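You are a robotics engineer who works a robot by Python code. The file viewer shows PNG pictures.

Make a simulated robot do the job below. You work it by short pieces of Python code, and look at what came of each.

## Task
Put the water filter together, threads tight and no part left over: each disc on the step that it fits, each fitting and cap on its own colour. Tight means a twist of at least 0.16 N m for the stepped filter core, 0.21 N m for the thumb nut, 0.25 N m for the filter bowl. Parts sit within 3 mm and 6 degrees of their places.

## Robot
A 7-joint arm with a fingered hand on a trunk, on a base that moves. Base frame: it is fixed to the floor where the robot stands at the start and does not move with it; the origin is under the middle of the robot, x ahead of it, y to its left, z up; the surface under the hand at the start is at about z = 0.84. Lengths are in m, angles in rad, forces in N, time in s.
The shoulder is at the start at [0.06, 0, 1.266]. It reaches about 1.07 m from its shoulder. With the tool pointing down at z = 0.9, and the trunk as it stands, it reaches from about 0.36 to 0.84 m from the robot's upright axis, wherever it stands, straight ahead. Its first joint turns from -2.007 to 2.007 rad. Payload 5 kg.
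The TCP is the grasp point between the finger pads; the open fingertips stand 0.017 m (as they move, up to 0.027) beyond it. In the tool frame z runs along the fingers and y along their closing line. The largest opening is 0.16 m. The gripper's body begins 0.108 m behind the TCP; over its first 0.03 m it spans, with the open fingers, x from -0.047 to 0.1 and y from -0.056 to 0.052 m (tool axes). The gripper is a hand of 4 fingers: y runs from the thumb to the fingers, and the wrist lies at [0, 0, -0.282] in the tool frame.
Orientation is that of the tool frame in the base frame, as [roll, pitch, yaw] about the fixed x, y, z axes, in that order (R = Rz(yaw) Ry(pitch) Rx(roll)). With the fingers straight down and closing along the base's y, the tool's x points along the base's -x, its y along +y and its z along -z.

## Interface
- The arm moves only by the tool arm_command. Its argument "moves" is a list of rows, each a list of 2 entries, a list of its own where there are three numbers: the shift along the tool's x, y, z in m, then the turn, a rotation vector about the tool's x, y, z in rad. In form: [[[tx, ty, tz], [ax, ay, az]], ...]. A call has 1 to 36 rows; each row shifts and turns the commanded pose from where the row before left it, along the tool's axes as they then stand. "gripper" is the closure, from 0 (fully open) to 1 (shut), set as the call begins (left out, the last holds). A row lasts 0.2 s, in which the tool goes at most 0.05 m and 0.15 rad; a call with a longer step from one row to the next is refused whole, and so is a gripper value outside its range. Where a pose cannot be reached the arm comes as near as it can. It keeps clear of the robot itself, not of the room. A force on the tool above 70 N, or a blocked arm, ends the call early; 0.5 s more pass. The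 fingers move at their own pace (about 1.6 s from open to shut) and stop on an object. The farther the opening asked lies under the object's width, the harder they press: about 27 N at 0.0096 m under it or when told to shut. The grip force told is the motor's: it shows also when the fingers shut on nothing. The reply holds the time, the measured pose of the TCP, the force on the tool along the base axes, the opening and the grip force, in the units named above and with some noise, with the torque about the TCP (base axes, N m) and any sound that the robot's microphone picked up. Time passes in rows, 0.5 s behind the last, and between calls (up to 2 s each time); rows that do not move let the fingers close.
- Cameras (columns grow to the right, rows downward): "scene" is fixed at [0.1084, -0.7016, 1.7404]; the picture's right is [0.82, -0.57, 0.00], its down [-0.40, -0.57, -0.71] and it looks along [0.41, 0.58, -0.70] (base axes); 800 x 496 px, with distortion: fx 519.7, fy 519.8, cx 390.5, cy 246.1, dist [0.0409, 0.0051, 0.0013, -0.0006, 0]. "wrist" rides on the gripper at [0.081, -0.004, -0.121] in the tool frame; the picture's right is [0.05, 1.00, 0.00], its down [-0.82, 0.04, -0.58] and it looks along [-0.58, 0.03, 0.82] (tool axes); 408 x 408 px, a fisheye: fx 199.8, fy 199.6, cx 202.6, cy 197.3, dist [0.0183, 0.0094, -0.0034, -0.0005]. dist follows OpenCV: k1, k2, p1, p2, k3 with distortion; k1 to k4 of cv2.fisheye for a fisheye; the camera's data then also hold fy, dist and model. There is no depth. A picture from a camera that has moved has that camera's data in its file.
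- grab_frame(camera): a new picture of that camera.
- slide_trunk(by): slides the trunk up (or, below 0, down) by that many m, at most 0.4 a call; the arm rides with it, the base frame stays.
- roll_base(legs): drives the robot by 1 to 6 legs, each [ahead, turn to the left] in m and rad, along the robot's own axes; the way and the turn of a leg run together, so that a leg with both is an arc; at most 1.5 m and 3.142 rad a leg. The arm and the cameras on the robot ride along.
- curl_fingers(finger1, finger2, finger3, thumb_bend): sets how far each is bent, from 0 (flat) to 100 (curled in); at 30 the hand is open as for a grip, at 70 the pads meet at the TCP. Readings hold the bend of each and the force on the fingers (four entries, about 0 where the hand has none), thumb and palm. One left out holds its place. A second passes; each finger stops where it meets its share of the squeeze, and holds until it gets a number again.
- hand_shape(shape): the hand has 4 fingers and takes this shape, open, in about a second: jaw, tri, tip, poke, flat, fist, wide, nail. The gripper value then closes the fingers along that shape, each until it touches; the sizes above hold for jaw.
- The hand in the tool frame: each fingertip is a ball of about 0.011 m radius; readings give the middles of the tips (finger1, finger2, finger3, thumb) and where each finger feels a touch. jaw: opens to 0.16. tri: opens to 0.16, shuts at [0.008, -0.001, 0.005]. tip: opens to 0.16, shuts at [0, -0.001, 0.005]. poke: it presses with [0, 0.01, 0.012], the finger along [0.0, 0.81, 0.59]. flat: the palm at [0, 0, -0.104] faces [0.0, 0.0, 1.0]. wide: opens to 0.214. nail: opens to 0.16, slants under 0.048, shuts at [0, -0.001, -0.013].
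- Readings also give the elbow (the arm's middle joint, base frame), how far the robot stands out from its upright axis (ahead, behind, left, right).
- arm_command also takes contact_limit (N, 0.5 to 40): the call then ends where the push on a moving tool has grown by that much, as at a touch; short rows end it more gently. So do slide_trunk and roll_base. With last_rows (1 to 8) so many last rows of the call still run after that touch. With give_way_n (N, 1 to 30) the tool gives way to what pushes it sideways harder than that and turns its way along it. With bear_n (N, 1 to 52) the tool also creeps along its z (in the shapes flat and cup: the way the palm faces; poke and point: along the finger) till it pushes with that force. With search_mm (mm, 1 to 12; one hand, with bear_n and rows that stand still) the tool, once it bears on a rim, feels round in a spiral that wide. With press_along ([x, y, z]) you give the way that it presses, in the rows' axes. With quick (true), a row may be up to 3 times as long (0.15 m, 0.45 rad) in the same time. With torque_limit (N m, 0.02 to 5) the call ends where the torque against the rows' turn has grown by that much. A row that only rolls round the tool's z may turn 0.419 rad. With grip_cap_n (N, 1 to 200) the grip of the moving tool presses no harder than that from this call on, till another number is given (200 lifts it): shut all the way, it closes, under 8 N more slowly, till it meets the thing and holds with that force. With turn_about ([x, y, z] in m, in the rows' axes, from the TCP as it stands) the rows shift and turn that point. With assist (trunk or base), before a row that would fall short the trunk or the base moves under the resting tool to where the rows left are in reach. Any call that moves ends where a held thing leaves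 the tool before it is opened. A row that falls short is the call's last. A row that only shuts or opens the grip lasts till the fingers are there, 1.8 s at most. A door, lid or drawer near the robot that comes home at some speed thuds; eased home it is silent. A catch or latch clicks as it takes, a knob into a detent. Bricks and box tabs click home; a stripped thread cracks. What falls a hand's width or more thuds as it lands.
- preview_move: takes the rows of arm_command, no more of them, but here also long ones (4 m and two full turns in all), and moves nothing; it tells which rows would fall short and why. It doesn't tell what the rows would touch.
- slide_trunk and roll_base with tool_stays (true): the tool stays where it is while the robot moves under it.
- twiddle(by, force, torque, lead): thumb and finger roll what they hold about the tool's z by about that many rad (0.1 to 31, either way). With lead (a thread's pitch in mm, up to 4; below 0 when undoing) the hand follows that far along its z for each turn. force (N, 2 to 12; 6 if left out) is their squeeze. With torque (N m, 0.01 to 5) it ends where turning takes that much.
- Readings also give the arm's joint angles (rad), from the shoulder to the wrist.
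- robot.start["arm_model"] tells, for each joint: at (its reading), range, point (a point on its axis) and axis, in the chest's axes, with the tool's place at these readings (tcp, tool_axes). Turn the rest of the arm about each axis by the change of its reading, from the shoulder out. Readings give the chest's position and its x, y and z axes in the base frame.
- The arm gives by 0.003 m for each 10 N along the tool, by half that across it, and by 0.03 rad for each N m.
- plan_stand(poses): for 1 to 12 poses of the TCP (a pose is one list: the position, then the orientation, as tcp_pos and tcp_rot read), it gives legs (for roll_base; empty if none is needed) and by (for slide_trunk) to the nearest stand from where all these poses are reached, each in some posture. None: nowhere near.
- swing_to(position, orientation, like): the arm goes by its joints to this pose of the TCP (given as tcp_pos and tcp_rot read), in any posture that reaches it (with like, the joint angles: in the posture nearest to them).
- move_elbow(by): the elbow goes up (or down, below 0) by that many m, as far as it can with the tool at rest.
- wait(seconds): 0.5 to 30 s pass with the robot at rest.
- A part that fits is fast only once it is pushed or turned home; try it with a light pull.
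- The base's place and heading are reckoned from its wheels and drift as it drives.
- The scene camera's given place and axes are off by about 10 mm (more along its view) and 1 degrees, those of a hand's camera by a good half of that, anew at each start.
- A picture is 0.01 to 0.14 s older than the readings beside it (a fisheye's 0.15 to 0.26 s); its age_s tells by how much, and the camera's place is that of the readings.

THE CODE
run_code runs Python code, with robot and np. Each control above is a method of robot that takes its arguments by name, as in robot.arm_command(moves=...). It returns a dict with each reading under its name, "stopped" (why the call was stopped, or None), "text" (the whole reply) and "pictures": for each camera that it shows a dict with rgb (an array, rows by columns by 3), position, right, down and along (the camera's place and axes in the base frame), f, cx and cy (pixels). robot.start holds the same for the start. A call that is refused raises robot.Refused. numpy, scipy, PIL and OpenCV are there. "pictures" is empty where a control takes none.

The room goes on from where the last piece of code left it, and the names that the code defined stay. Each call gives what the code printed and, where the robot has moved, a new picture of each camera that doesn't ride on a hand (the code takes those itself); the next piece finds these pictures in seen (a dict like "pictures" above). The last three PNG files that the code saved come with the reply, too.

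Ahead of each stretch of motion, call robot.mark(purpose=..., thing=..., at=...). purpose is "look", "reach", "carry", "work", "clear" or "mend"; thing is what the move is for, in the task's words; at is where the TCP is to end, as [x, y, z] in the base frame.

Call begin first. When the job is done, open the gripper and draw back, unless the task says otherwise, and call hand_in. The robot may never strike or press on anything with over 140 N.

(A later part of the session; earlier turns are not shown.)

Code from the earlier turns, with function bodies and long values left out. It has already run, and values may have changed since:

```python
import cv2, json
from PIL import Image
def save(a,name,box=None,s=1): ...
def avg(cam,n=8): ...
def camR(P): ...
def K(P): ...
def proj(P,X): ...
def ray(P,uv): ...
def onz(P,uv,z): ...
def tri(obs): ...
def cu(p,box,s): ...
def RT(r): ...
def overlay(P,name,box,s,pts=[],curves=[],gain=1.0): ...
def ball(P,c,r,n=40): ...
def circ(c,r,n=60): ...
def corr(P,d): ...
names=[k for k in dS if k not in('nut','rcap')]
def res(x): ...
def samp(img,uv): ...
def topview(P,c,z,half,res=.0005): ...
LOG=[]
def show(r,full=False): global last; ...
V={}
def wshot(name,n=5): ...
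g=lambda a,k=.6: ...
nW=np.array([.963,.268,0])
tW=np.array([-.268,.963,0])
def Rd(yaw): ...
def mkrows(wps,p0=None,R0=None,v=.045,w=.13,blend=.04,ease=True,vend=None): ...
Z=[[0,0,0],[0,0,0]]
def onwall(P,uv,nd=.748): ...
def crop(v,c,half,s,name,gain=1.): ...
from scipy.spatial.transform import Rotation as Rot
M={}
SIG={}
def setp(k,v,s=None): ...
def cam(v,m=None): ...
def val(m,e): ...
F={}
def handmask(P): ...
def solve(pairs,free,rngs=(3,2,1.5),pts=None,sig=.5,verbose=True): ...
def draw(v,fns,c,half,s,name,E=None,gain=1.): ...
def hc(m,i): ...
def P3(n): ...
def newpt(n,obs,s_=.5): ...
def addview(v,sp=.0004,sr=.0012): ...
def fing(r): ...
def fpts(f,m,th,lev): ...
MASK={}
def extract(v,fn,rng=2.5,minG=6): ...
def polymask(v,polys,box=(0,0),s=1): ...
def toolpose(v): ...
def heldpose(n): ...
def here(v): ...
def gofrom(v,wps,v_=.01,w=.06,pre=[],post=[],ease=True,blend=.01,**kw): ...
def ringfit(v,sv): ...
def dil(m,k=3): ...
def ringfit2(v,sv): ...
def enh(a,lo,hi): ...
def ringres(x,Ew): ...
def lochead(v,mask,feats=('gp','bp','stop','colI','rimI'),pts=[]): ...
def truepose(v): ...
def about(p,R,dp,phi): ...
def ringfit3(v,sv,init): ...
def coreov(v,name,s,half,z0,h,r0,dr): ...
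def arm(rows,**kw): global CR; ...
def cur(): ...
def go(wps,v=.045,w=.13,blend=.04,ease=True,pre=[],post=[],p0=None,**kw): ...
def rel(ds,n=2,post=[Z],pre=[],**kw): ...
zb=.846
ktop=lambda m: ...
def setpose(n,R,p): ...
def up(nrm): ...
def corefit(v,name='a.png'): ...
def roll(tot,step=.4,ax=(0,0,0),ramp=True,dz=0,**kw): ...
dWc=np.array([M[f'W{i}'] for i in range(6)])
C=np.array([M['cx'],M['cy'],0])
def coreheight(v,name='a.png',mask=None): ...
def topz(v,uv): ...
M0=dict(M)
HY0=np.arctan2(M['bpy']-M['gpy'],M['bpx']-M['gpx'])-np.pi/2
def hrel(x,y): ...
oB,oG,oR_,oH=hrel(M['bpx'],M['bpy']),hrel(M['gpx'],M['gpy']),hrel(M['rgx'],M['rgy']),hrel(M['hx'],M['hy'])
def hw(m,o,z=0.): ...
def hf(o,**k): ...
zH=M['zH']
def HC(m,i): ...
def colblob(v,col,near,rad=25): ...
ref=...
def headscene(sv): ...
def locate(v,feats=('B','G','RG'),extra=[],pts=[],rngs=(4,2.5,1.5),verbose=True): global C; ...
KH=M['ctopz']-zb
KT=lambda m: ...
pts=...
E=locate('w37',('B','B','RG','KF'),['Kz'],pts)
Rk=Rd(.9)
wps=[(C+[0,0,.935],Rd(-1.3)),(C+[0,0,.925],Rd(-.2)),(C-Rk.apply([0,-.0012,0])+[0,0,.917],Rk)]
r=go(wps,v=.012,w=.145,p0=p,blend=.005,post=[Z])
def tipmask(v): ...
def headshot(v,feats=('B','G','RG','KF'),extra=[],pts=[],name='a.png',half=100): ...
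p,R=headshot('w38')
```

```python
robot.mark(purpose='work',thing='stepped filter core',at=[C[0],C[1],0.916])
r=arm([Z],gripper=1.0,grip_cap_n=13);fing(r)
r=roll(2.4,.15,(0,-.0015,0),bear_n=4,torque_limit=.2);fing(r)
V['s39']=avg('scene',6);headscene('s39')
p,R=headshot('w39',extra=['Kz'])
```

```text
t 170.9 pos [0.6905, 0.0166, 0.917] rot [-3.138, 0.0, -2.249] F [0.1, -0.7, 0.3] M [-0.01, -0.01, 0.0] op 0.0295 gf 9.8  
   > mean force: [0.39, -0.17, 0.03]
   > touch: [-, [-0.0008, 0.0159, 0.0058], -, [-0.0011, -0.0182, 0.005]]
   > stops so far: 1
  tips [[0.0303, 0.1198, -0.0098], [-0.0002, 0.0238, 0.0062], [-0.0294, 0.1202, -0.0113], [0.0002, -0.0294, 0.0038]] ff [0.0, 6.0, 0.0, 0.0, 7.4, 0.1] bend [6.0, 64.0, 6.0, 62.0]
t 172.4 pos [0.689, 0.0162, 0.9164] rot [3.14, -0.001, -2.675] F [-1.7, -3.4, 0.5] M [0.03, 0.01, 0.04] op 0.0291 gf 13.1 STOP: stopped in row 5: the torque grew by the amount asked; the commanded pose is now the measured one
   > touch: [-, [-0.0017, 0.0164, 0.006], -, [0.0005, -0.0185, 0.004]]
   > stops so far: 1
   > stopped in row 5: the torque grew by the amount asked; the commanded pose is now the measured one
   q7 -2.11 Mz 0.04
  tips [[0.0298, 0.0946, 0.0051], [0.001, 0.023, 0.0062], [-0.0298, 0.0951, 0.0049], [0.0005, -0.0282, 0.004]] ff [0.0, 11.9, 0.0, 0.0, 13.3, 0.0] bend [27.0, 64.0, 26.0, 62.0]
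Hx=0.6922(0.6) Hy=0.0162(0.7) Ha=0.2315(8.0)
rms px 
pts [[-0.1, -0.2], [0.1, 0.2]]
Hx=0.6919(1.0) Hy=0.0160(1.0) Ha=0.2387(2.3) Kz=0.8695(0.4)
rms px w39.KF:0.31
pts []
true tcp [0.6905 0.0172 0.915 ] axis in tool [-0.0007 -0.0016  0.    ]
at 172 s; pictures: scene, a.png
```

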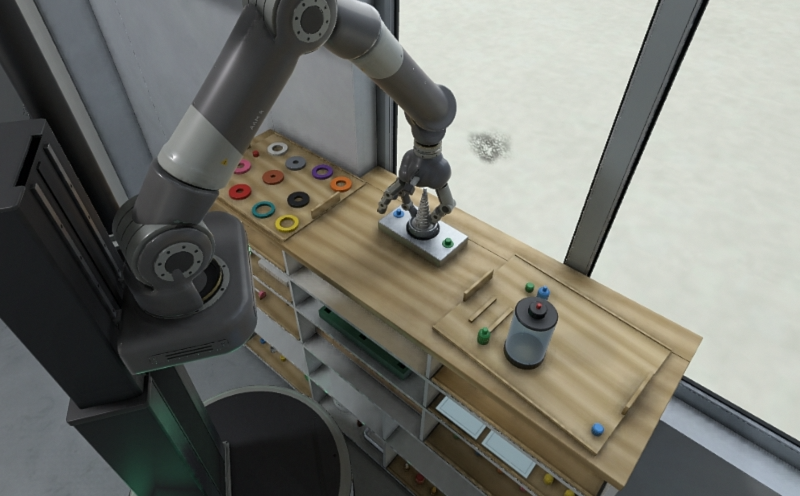

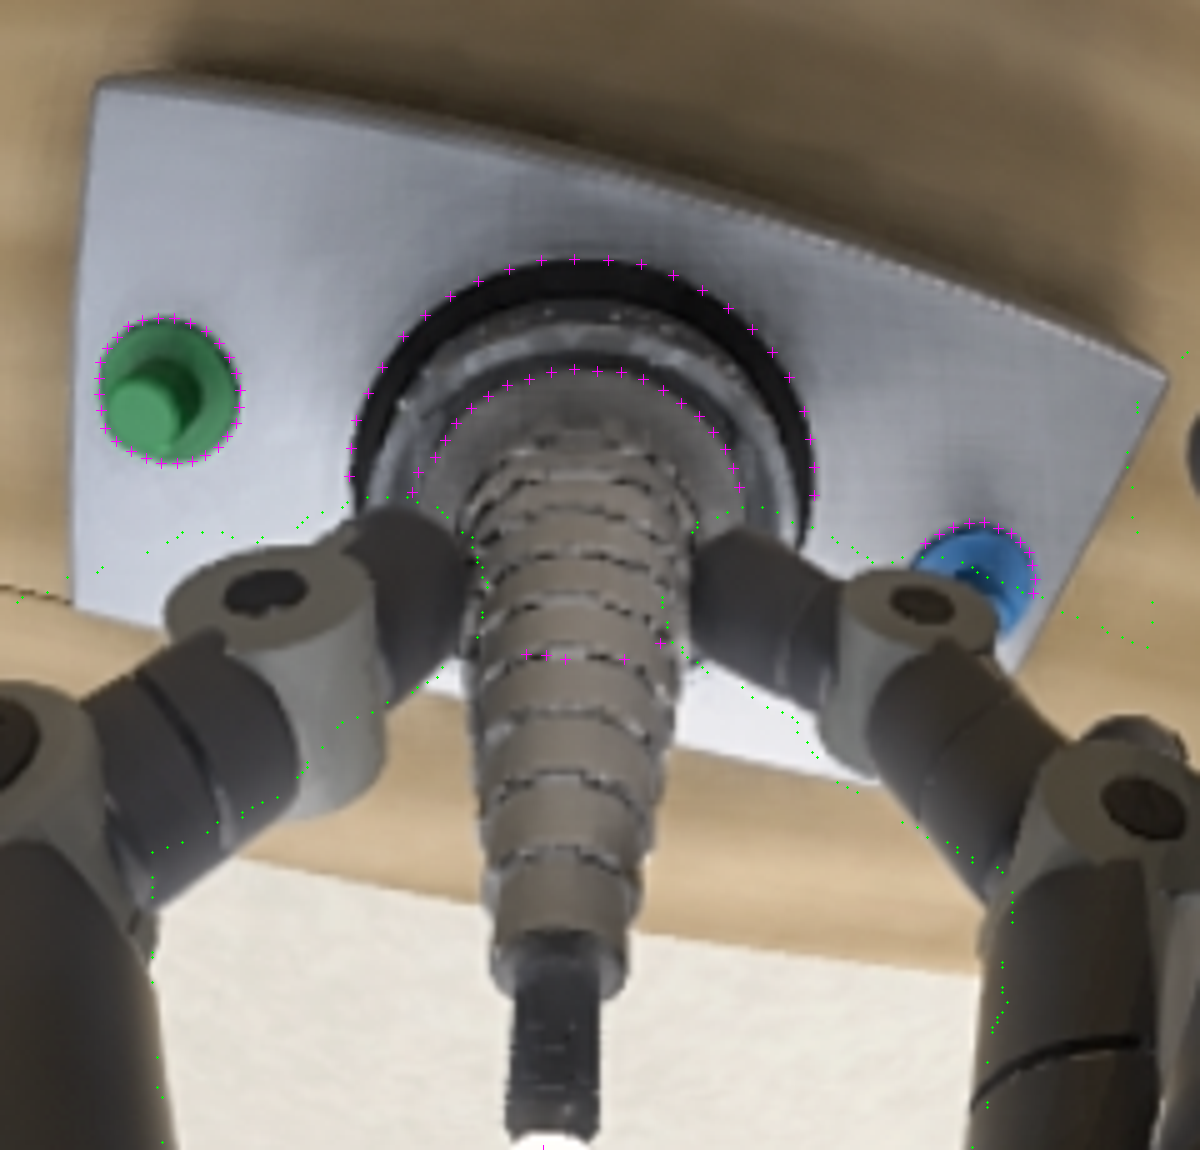

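```python
Mk=dict(M)
setp('zFl',.867)
F['colI2']=dict(F['colI'],z1='zFl',minG=4)
vs=['w19','w20','w22','w24','w25','w26','w18','w13']
E=solve([(v,'colI2') for v in vs],['zFl'],rngs=(3,2,1.5),pts=[])
for v in vs:
    M['zFl']=.867;solve([(v,'colI2')],['zFl'],rngs=(3,2),pts=[],verbose=False);print(v,round(M['zFl'],4),end='; ')
P=cam('w25');c0=np.array([M['cx'],M['cy'],0])
overlay(P,'a.png',(160,130,230,200),14,[],[proj(P,circ(c0+[0,0,z],.0042,40)) for z in(.8664,.8695,.8835)],1.0)
print(M['zH'],[ (l.get('contact_force'),l.get('moment')) for l in LOG[-8:]])
```

```text
zFl=0.8663(0.2)
rms px w25.colI2:0.62 w18.colI2:0.39 w13.colI2:0.44
pts []
w19 0.8663; w20 0.8656; w22 0.8664; w24 0.8663; w25 0.8644; w26 0.8659; w18 0.8668; w13 0.8676; 0.8663819961913987 [([0.4, -0.2, 0.1], [-0.01, 0.01, -0.01]), ([-0.8, -0.6, -0.7], [0.02, -0.02, -0.03]), ([0.7, -1.0, 0.4], [0.0, 0.0, 0.0]), ([-0.7, -0.2, -0.4], [0.0, 0.01, -0.01]), ([-0.1, 0.5, 1.0], [0.03, 0.01, 0.02]), ([-0.5, -1.1, -0.2], [0.01, -0.03, -0.03]), ([0.1, -0.7, 0.3], [-0.01, -0.01, 0.0]), ([-1.7, -3.4, 0.5], [0.03, 0.01, 0.04])]
at 172 s; pictures: a.png
```

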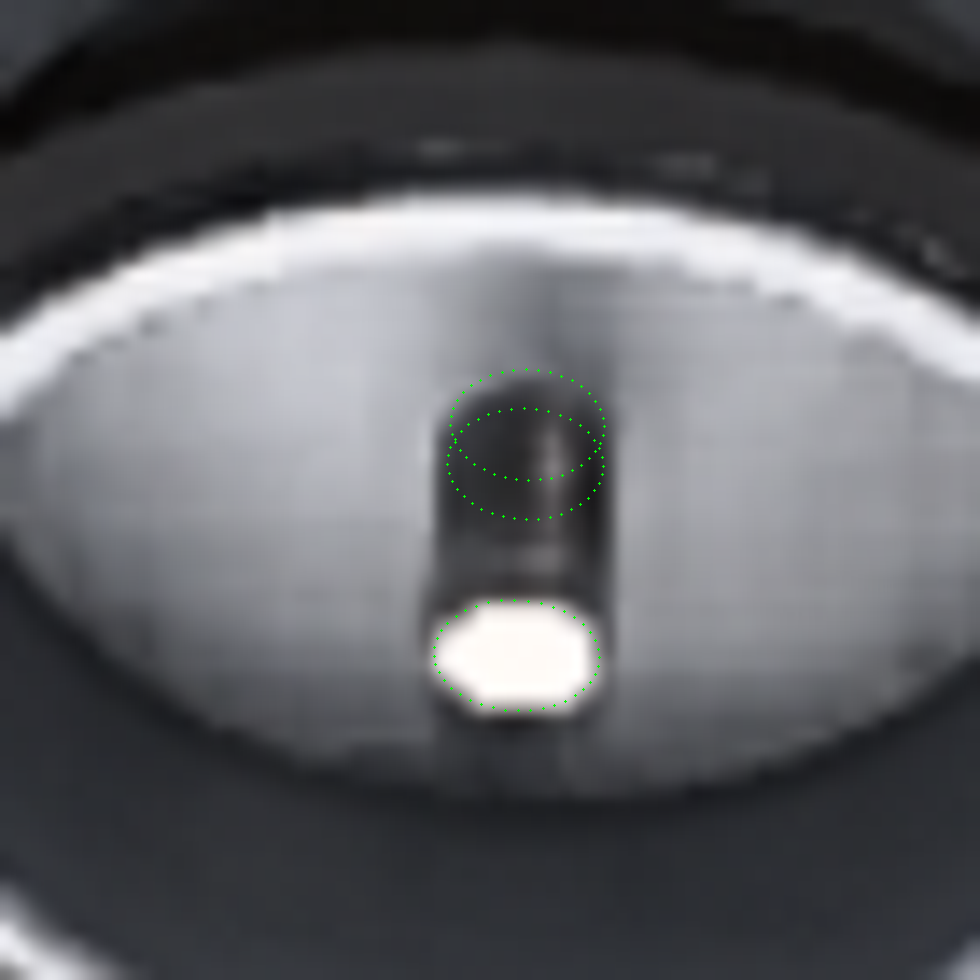

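```python
y0=last['tcp_rot'][2]
r=arm([[[0,0,0],[0,0,.025]]]*4+[Z]*2,bear_n=6,torque_limit=.26,grip_cap_n=18,turn_about=[0,-.0015,0]);fing(r);print('turned',y0-r['tcp_rot'][2])
V['s40']=avg('scene',6);headscene('s40')
```

```text
t 173.8 pos [0.6887, 0.0161, 0.9162] rot [3.139, -0.002, -2.738] F [-0.7, -1.1, 1.8] M [0.03, 0.01, 0.25] op 0.0292 gf 17.6 STOP: stopped in row 4: the torque grew by the amount asked; the commanded pose is now the measured one
   > touch: [-, [-0.001, 0.016, 0.0061], -, [-0.0009, -0.0175, 0.0042]]
   > stops so far: 1
   > stopped in row 4: the torque grew by the amount asked; the commanded pose is now the measured one
  tips [[0.0306, 0.0942, 0.0054], [0.001, 0.023, 0.0062], [-0.0298, 0.0951, 0.0049], [0.0005, -0.0282, 0.004]] ff [0.0, 17.5, 0.0, 0.0, 16.6, 0.0] bend [27.0, 64.0, 26.0, 62.0]
turned 0.06300000000000017
Hx=0.6924(0.6) Hy=0.0163(0.7) Ha=0.2303(8.0)
rms px 
pts [[-0.1, -0.2], [0.1, 0.2]]
at 174 s; pictures: scene
```

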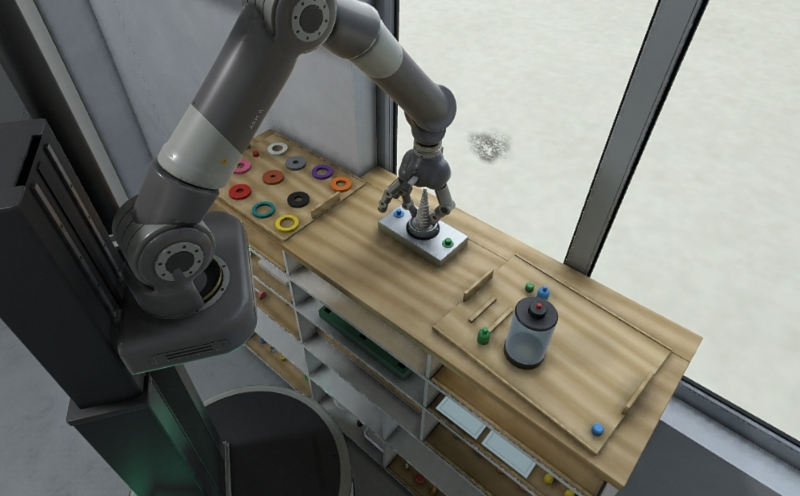

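```python
def tv(v,z,n0=.40,n1=.78,s0=.02,s1=.50,res=.0004):
    nn,ss=np.meshgrid(np.arange(n1,n0,-res),np.arange(s1,s0,-res),indexing='ij')
    X=nn.ravel()[:,None]*nW+ss.ravel()[:,None]*tW+[0,0,z];uv=proj(cam(v),X).reshape(nn.shape+(2,)).astype(np.float32)
    im=g(cv2.remap(V[v]['rgb'],uv[...,0],uv[...,1],cv2.INTER_CUBIC),.75).copy()
    for a in np.arange(.4,.78,.05): cv2.putText(im,f'{a:.2f}',(0,int((n1-a)/res)),0,.5,(0,0,255),1);cv2.line(im,(40,int((n1-a)/res)),(60,int((n1-a)/res)),(0,0,255))
    for a in np.arange(.05,.5,.05): cv2.putText(im,f'{a:.2f}',(int((s1-a)/res),15),0,.5,(0,0,255),1);cv2.line(im,(int((s1-a)/res),15),(int((s1-a)/res),35),(0,0,255))
    return im
Image.fromarray(tv('w1',.853)).save('a.png');Image.fromarray(tv('s0',.853)).save('b.png')
ns=lambda X:np.array([X@nW,X@tW,X[2]]).round(4)
for nm,a,b in[('handle R front',(708,505),(300,425)),('handle R back',(845,412),(349,518)),('handle L front',(258,222),(778,307)),('handle L back',(395,152),(782,420))]:
    X,e=tri([(cam('s0'),cu(a,(170,110),5)),(cam('w1'),cu(b,(0,0),2.5))]);print(nm,ns(X),e)
for nm,a,b in[('nut',(241,356),(657,220)),('rcap',(429,211),(719,409))]:
    X,e=tri([(cam('s0'),cu(a,(170,110),5)),(cam('w1'),cu(b,(0,0),2.5))]);print(nm,X,ns(X),e)
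print('wall',[ns(onz(cam('s0'),p,.842)) for p in[(275,131),(359,175.5)]])
```

```text
handle R front [0.5373 0.0801 0.8719] [array([ 0.2, -0.2]), array([-0. , -0.3])]
handle R back [0.6336 0.0788 0.8716] [array([-0.1,  0.1]), array([0. , 0.2])]
handle L front [0.5373 0.4481 0.8716] [array([-0.6,  0.2]), array([-0.2,  0.9])]
handle L back [0.6399 0.4571 0.8613] [array([-0.4,  0.4]), array([0. , 0.9])]
nut [0.3481 0.4801 0.861 ] [0.4639 0.369  0.861 ] [array([-0.5,  0.1]), array([-0.2,  0.7])]
rcap [0.4888 0.5525 0.8572] [0.6188 0.4011 0.8572] [array([-0.3,  0.3]), array([0. , 0.5])]
wall [array([0.7423, 0.4604, 0.842 ]), array([0.7476, 0.1125, 0.842 ])]
at 174 s; pictures: a.png, b.png
```

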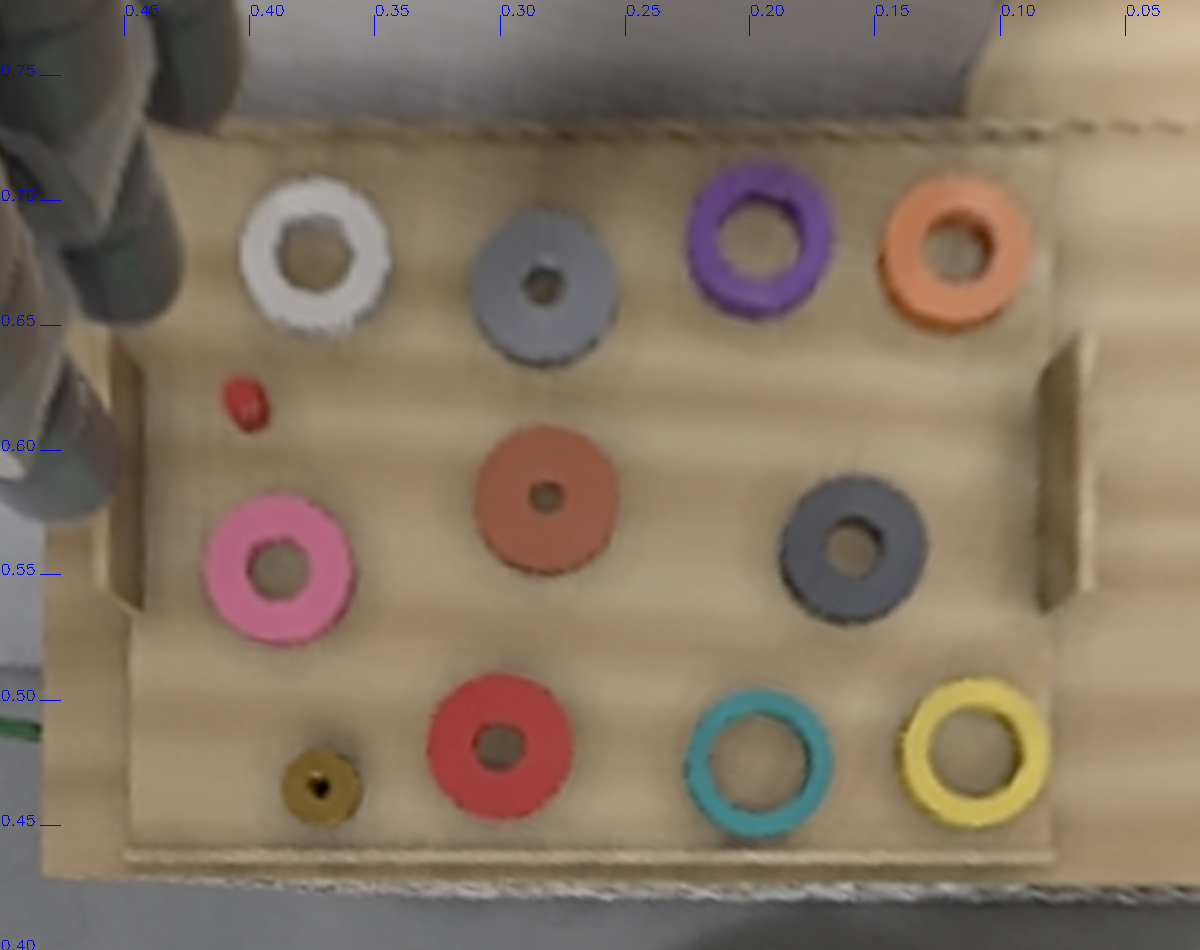

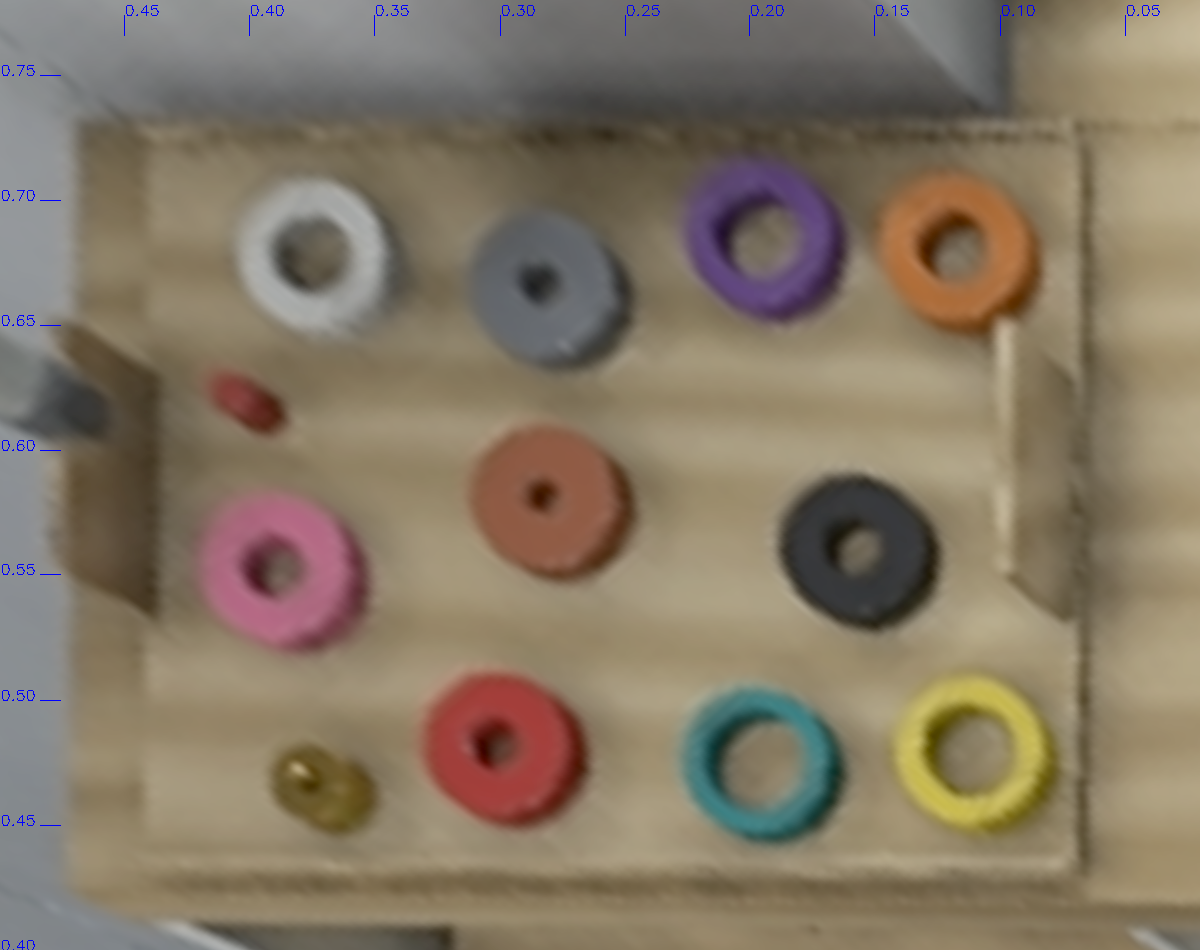

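```python
locate('w39',('B','G','RG'),verbose=False)
robot.mark(purpose='clear',thing='stepped filter core',at=[C[0],C[1],1.03])
CR=Rot.from_euler('xyz',last['tcp_rot']);p,R=cur()
M['yellowx']+=.002;M['whitex']+=.002;M['orangex']+=.002;M['pinkx']+=.002
r=go([(p+[0,0,.06],None),(p+[-.005,0,.115],Rd(.35)),([.47,.08,1.06],Rd(.05))],pre=[Z,Z],gripper=.60,blend=.02)
robot.mark(purpose='reach',thing='teal disc',at=[M['tealx'],M['tealy'],0.864])
r=show(robot.slide_trunk(by=-.16))
r=go([([M['tealx'],M['tealy'],.885],Rd(-.08))],post=[Z]);fing(r);print(r['elbow'],r['joint angles'],r['chest position'])
W=wshot('w41');addview('w41');overlay(W,'a.png',(0,0,408,408),3,[],[proj(W,circ([M[k+'x'],M[k+'y'],M['zD']],M['rD'])) for k in names],1.1)
```

```text
t 177.5 pos [0.4724, 0.0849, 1.0575] rot [-3.136, -0.001, -3.102] F [-0.7, -0.3, -0.3] M [0.0, 0.03, -0.01] op 0.0637 gf 0.0  
   > stops so far: 1
t 180.0 pos [0.4717, 0.0836, 0.8981] rot [-3.138, -0.002, -3.101] F [0.1, 0.1, -0.7] M [0.02, 0.02, 0.01] op 0.0637 gf 0.0  
   > stops so far: 1
t 181.9 pos [0.4081, 0.318, 0.8839] rot [-3.137, 0.001, 3.057] F [0.4, -0.2, 0.6] M [0.0, 0.04, 0.01] op 0.064 gf 0.0  
   > stops so far: 1
  tips [[0.0297, 0.1237, -0.015], [0.0004, 0.0443, 0.0055], [-0.0296, 0.1241, -0.0147], [0.0002, -0.0445, 0.004]] ff [0.0, 0.0, 0.0, 0.1, 0.1, 0.0] bend [1.0, 54.0, 2.0, 54.0]
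[0.2323, 0.0425, 1.3891] [-0.927, 0.213, 0.363, 2.073, -0.375, 1.023, -0.742] [0.0862, -0.014, 1.0188]
at 182 s; pictures: scene, a.png
```

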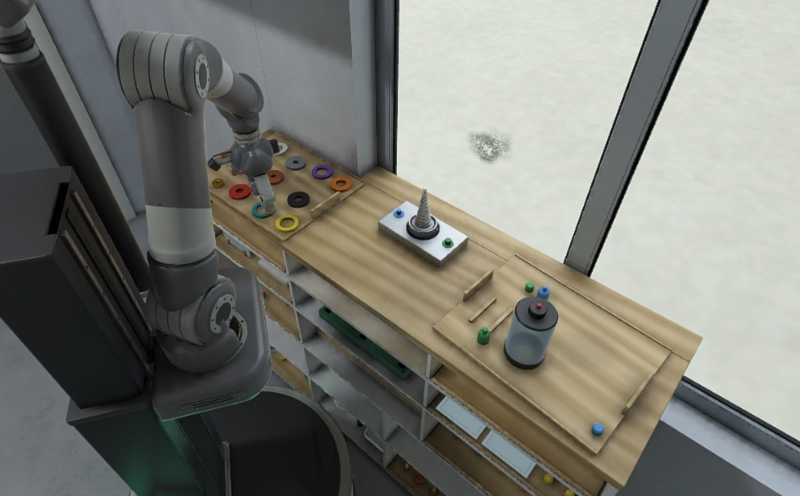

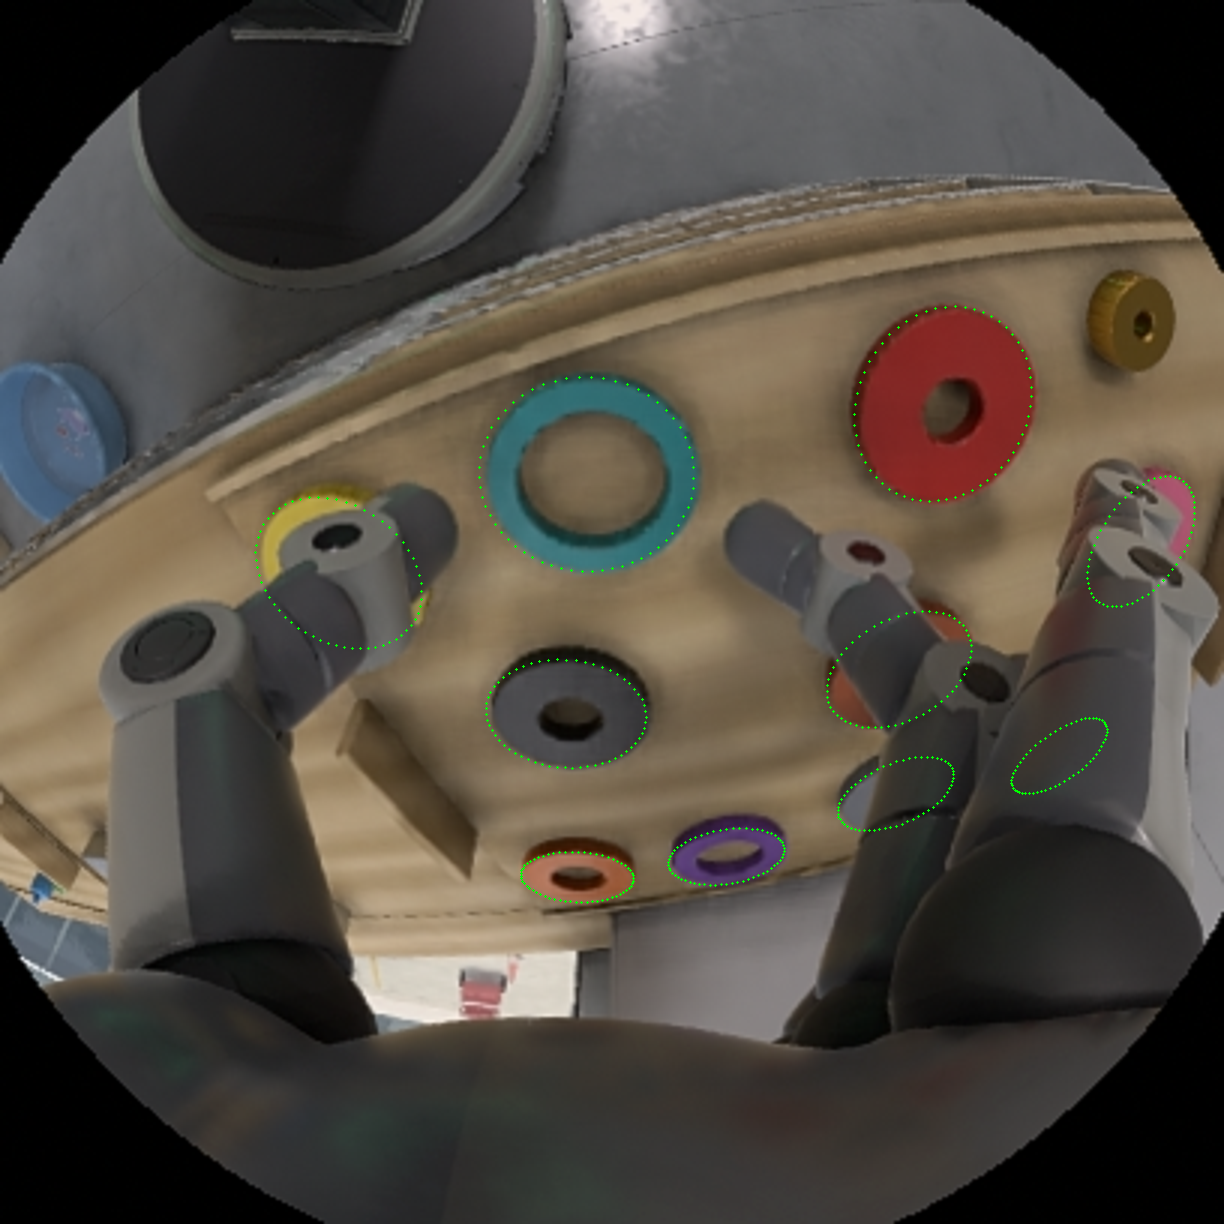

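```python
for k in names: F[k]['n']=48;F[k+'H']['n']=36
setp('dt',.0077)
def discfit(v,k,extra=[],name='a.png'):
    MASK[v]=tipmask(v);addview(v)
    F[k+'Hn']=dict(k='circ',x=k+'x',y=k+'y',z1='zD',r=k+'h',n=36,side='near')
    E=solve([(v,k)],[k+'x',k+'y'],rngs=(4,2.5),pts=[],verbose=False)
    E=solve([(v,k),(v,k+'H')],[k+'x',k+'y',k+'h']+extra,rngs=(3,2,1.5),pts=[])
    c=np.array([M[k+'x'],M[k+'y'],M['zD']]);draw(v,[k,k+'H'],c,55,8,name,E);p,R=here(v)
    print(k,'hole mm',round(2e3*M[k+'h'],1),'in tool',R.inv().apply(c-p));return c,p
M['zT']=.846;M['zD']=.854
c,p=discfit('w41','teal',['rD','zD'])
```

```text
tealx=0.4055(0.2) tealy=0.3183(0.1) tealh=0.0207(0.1) rD=0.0287(0.2) zD=0.8545(0.7)
rms px 
pts []
teal hole mm 41.4 in tool [ 0.0029 -0.0004  0.0295]
at 182 s; pictures: a.png
```

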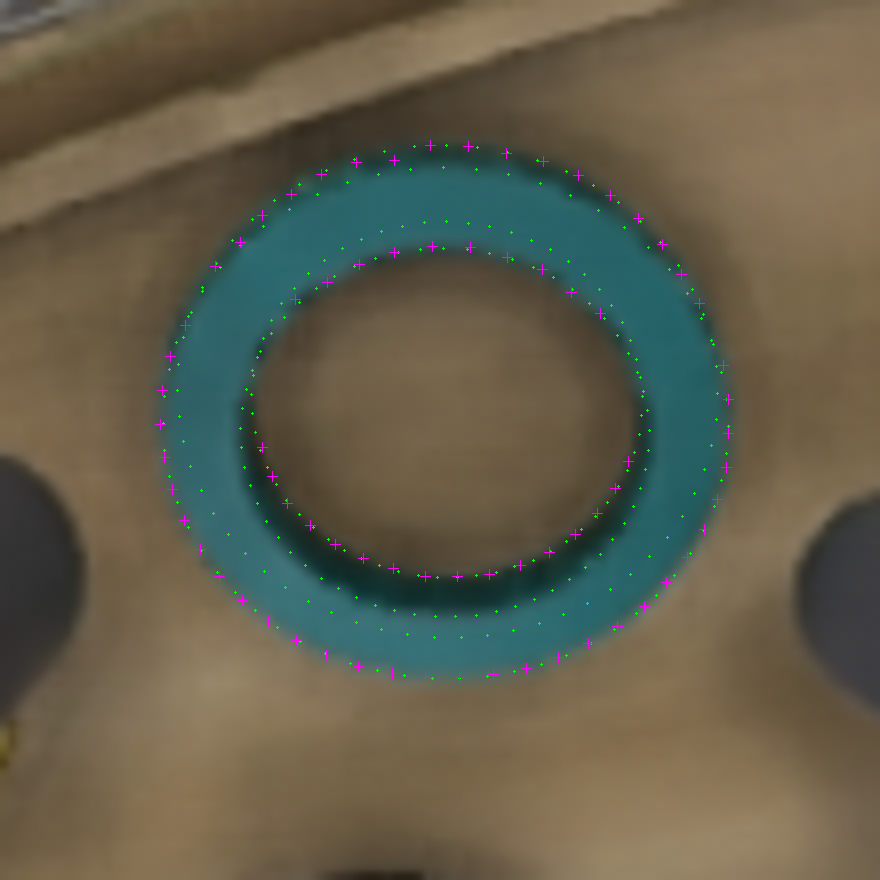

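```python
def descend(c,p,zend=.859,off=(0,-.001,0)):
    q=c-CR.apply(off);q[2]=p[2]
    d=q-p
    rows=[d*.5+[0,0,-.003],d*.5+[0,0,-.004]];z=p[2]-.007
    while z>zend+1e-4:
        s_=min(.0045 if z>.870 else .002,z-zend);rows.append(np.array([0,0,-s_]));z-=s_
    r=rel(rows,n=1,post=[],contact_limit=2.5,grip_cap_n=6);fing(r);return r
r=descend(c,p)
r=show(robot.curl_fingers(finger1=0,finger3=0,finger2=70,thumb_bend=70));fing(r)
W=wshot('w42');addview('w42');overlay(W,'a.png',(90,100,310,250),6,[],[],1.3)
```

```text
t 184.0 pos [0.4051, 0.3197, 0.8647] rot [3.141, 0.002, 3.056] F [-0.3, 0.0, 2.3] M [0.04, 0.0, 0.01] op 0.063 gf 0.1 STOP: stopped in row 8: the force on the tool changed by as much as was asked; the commanded pose now lies on the row's line, as far along as the tool got
   > touch: [-, [0.0004, 0.0416, 0.019], -, -]
   > stops so far: 1
   > stopped in row 8: the force on the tool changed by as much as was asked; the commanded pose now lies on the row's line, as far along as the tool got
  tips [[0.0297, 0.1237, -0.015], [0.0001, 0.0428, 0.0064], [-0.0296, 0.1241, -0.0147], [0.0002, -0.0445, 0.004]] ff [0.1, 2.0, 0.1, 0.1, 0.0, 0.0] bend [1.0, 54.0, 2.0, 54.0]
t 185.2 pos [0.4046, 0.3171, 0.8656] rot [-3.135, 0.002, 3.056] F [0.0, -1.2, 4.8] M [-0.28, 0.02, -0.02] op 0.1546 gf 3.1  
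   > mean force: [0.19, -0.01, 2.69]
   > touch: [-, -, -, [0.0012, -0.0455, 0.0217]]
   > stops so far: 1
  tips [[0.0301, 0.1257, -0.0163], [0.0005, 0.0412, 0.0076], [-0.0296, 0.1241, -0.0147], [0.0002, -0.039, 0.0067]] ff [0.0, 0.0, 0.1, 0.0, 5.3, 0.0] bend [0.0, 55.0, 2.0, 60.0]
at 185 s; pictures: scene, a.png
```

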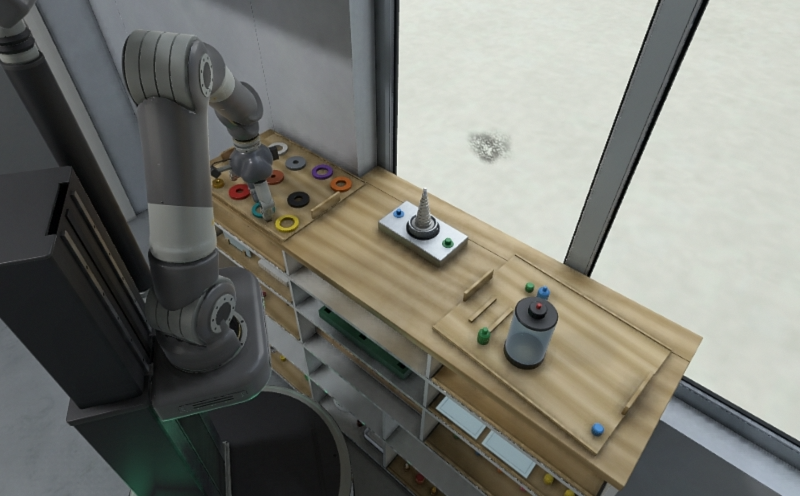

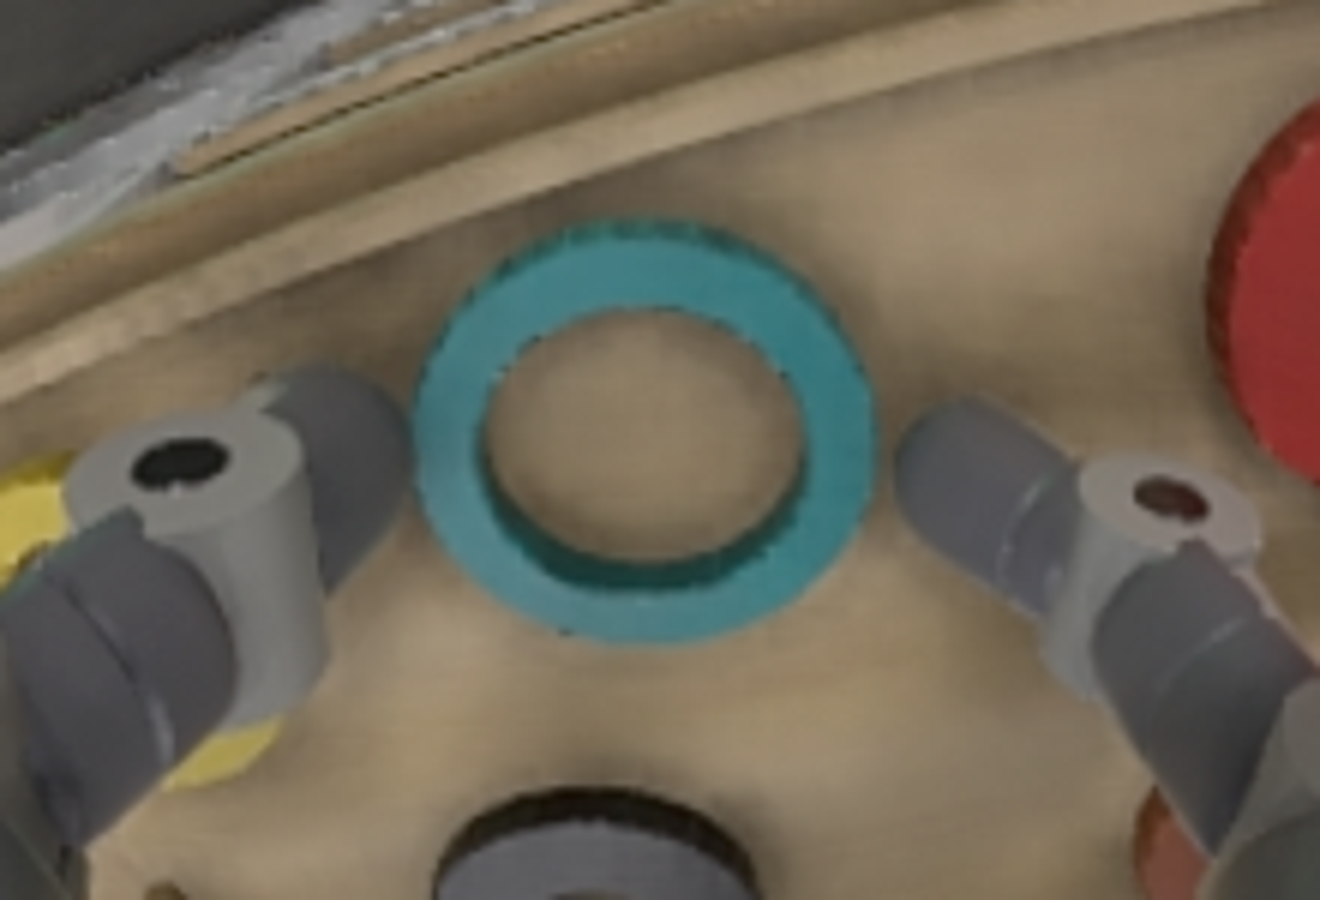

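```python
r=arm([[[0,0,-.0008],[0,0,0]],Z,Z],gripper=.72,grip_cap_n=6);fing(r)
W=wshot('w42');addview('w42');overlay(W,'a.png',(90,100,310,250),6,[],[],1.3)
```

```text
t 186.3 pos [0.4035, 0.3201, 0.8662] rot [-3.139, 0.001, 3.056] F [0.1, 0.5, 0.1] M [0.04, 0.04, -0.04] op 0.0484 gf 4.5  
   > mean force: [-0.23, 0.17, 0.26]
   > touch: [-, [-0.0007, 0.0307, 0.01], -, [0.0002, -0.0257, 0.0096]]
   > stops so far: 1
  tips [[0.0301, 0.1136, -0.0069], [-0.0001, 0.0383, 0.0071], [-0.0307, 0.1143, -0.0059], [0.0002, -0.0343, 0.0044]] ff [0.0, 5.0, 0.1, 0.0, 4.8, 0.0] bend [11.0, 56.0, 11.0, 59.0]
at 186 s; pictures: scene, a.png
```

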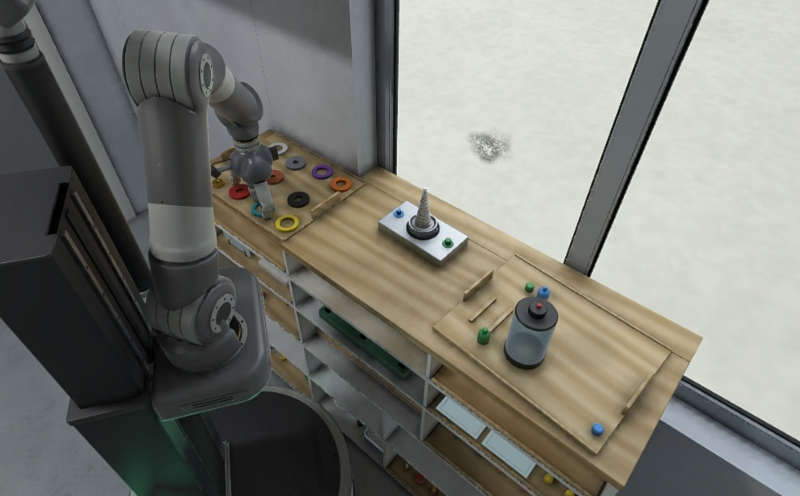

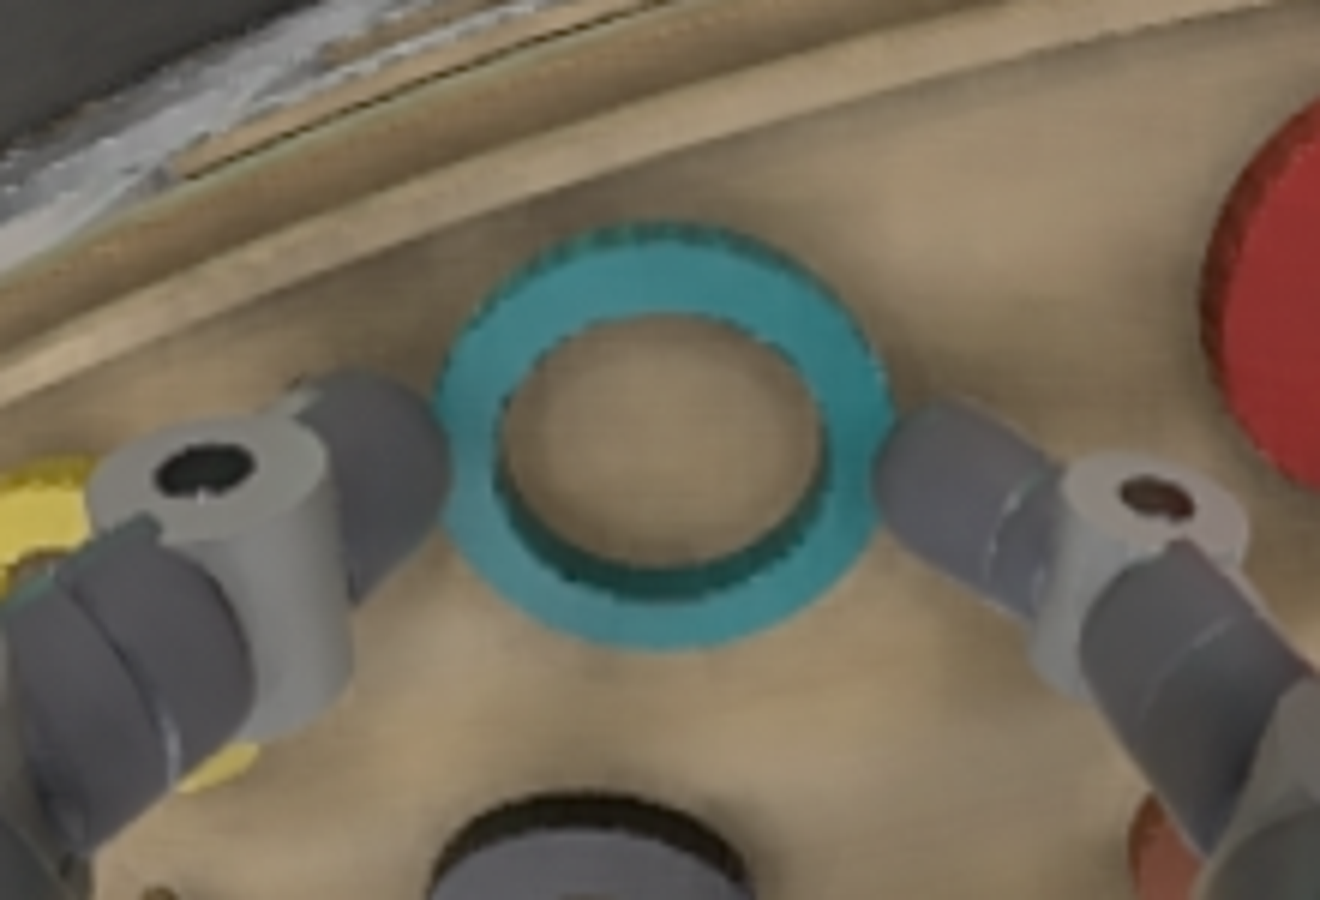

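```python
import inspect
robot.mark(purpose='carry',thing='teal disc',at=[0.692,0.016,0.905])
r=rel([[0,0,.004],[0,0,.008],[0,0,.012],[0,0,.016]],n=1,post=[Z]);fing(r);print(r['touch'])
P=wshot('w43');save(cv2.resize(np.clip(P['rgb'],0,255).astype(np.uint8),None,fx=2.5,fy=2.5,interpolation=cv2.INTER_CUBIC),'a.png')
```

```text
t 187.8 pos [0.4047, 0.3193, 0.9069] rot [-3.139, 0.001, 3.056] F [-0.5, -1.1, -0.1] M [0.02, 0.01, -0.01] op 0.0428 gf 0.8  
   > touch: [-, [-0.0064, 0.0343, 0.0194], -, [0.0004, -0.0211, 0.0097]]
   > stops so far: 1
  tips [[0.0297, 0.1173, -0.0092], [0.001, 0.0355, 0.0067], [-0.0298, 0.1178, -0.0085], [-0.0003, -0.0322, 0.0043]] ff [0.1, 0.9, 0.0, 0.0, 0.7, 0.0] bend [9.0, 58.0, 9.0, 60.0]
[None, [-0.0064, 0.0343, 0.0194], None, [0.0004, -0.0211, 0.0097]]
at 188 s; pictures: scene, a.png
```

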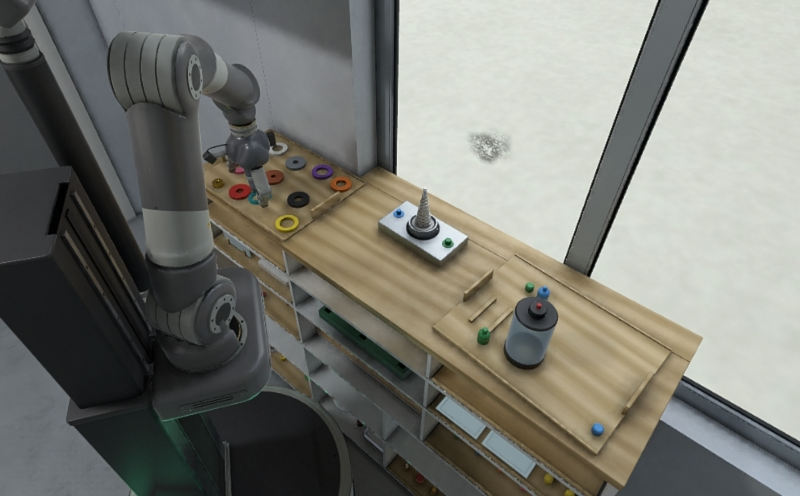

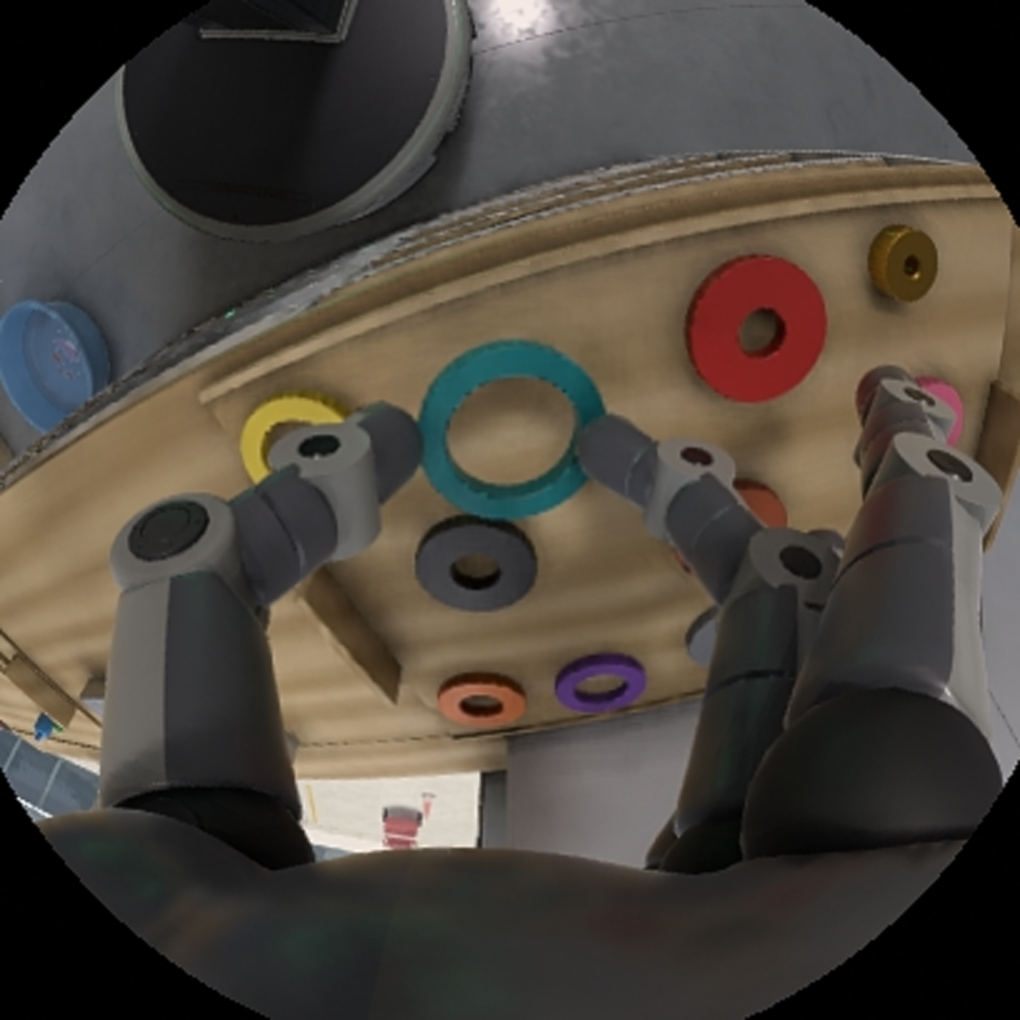

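```python
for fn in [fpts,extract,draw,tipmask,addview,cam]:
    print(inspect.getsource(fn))
print(F['teal'],F['tealH'],{k:round(M[k],4) for k in M if k.startswith('teal') or k in('zD','rD','zT')})
cu(V['w43'],(130,110,280,230),7)
```

```text
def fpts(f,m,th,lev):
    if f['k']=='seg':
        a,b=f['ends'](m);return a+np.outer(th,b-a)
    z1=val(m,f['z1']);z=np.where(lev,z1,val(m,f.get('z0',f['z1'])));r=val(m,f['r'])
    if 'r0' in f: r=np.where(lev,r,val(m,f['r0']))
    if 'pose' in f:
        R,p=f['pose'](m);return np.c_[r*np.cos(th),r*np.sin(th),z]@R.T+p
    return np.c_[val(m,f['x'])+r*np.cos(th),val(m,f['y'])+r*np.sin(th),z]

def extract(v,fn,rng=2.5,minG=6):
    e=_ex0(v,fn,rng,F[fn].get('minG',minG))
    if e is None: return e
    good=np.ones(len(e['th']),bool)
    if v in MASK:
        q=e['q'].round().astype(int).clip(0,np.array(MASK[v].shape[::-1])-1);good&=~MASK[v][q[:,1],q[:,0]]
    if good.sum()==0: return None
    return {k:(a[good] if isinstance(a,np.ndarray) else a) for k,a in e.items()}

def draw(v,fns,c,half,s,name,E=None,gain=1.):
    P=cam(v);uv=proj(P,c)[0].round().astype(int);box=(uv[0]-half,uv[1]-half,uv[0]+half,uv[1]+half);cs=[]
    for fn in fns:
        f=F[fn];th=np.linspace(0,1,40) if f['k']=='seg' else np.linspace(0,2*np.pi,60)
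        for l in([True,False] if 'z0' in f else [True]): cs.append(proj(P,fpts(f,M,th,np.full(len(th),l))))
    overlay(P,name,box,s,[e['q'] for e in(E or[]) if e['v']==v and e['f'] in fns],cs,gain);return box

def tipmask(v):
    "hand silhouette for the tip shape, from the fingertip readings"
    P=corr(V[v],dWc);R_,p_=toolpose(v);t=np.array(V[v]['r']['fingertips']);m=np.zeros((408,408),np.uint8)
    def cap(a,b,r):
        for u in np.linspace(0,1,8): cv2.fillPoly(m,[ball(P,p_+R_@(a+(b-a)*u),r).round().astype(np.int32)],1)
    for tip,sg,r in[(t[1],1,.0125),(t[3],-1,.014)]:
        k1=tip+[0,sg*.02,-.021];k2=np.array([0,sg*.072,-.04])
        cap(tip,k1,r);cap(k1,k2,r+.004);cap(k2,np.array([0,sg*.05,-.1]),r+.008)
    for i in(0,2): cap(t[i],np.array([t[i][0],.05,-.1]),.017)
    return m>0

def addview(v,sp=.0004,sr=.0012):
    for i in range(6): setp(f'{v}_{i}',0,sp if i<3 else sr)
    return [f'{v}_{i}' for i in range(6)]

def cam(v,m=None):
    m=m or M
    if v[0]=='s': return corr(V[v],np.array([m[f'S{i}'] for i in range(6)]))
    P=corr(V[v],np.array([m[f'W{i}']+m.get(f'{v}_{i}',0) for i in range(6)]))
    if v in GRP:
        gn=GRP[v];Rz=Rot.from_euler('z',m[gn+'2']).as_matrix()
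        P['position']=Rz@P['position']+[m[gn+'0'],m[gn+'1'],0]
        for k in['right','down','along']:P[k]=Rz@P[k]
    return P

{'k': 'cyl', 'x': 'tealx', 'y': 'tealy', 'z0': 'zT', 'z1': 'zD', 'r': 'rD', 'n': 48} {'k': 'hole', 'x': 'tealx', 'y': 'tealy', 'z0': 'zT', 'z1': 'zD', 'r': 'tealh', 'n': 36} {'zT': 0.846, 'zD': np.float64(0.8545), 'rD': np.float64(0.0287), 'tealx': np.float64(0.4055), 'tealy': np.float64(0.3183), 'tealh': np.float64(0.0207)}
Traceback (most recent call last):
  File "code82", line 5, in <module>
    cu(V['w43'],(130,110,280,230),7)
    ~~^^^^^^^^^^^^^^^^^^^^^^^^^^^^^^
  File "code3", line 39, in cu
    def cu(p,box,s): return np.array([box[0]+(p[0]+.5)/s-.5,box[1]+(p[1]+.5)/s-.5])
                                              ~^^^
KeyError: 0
at 188 s; pictures: none, as the robot has not moved
```

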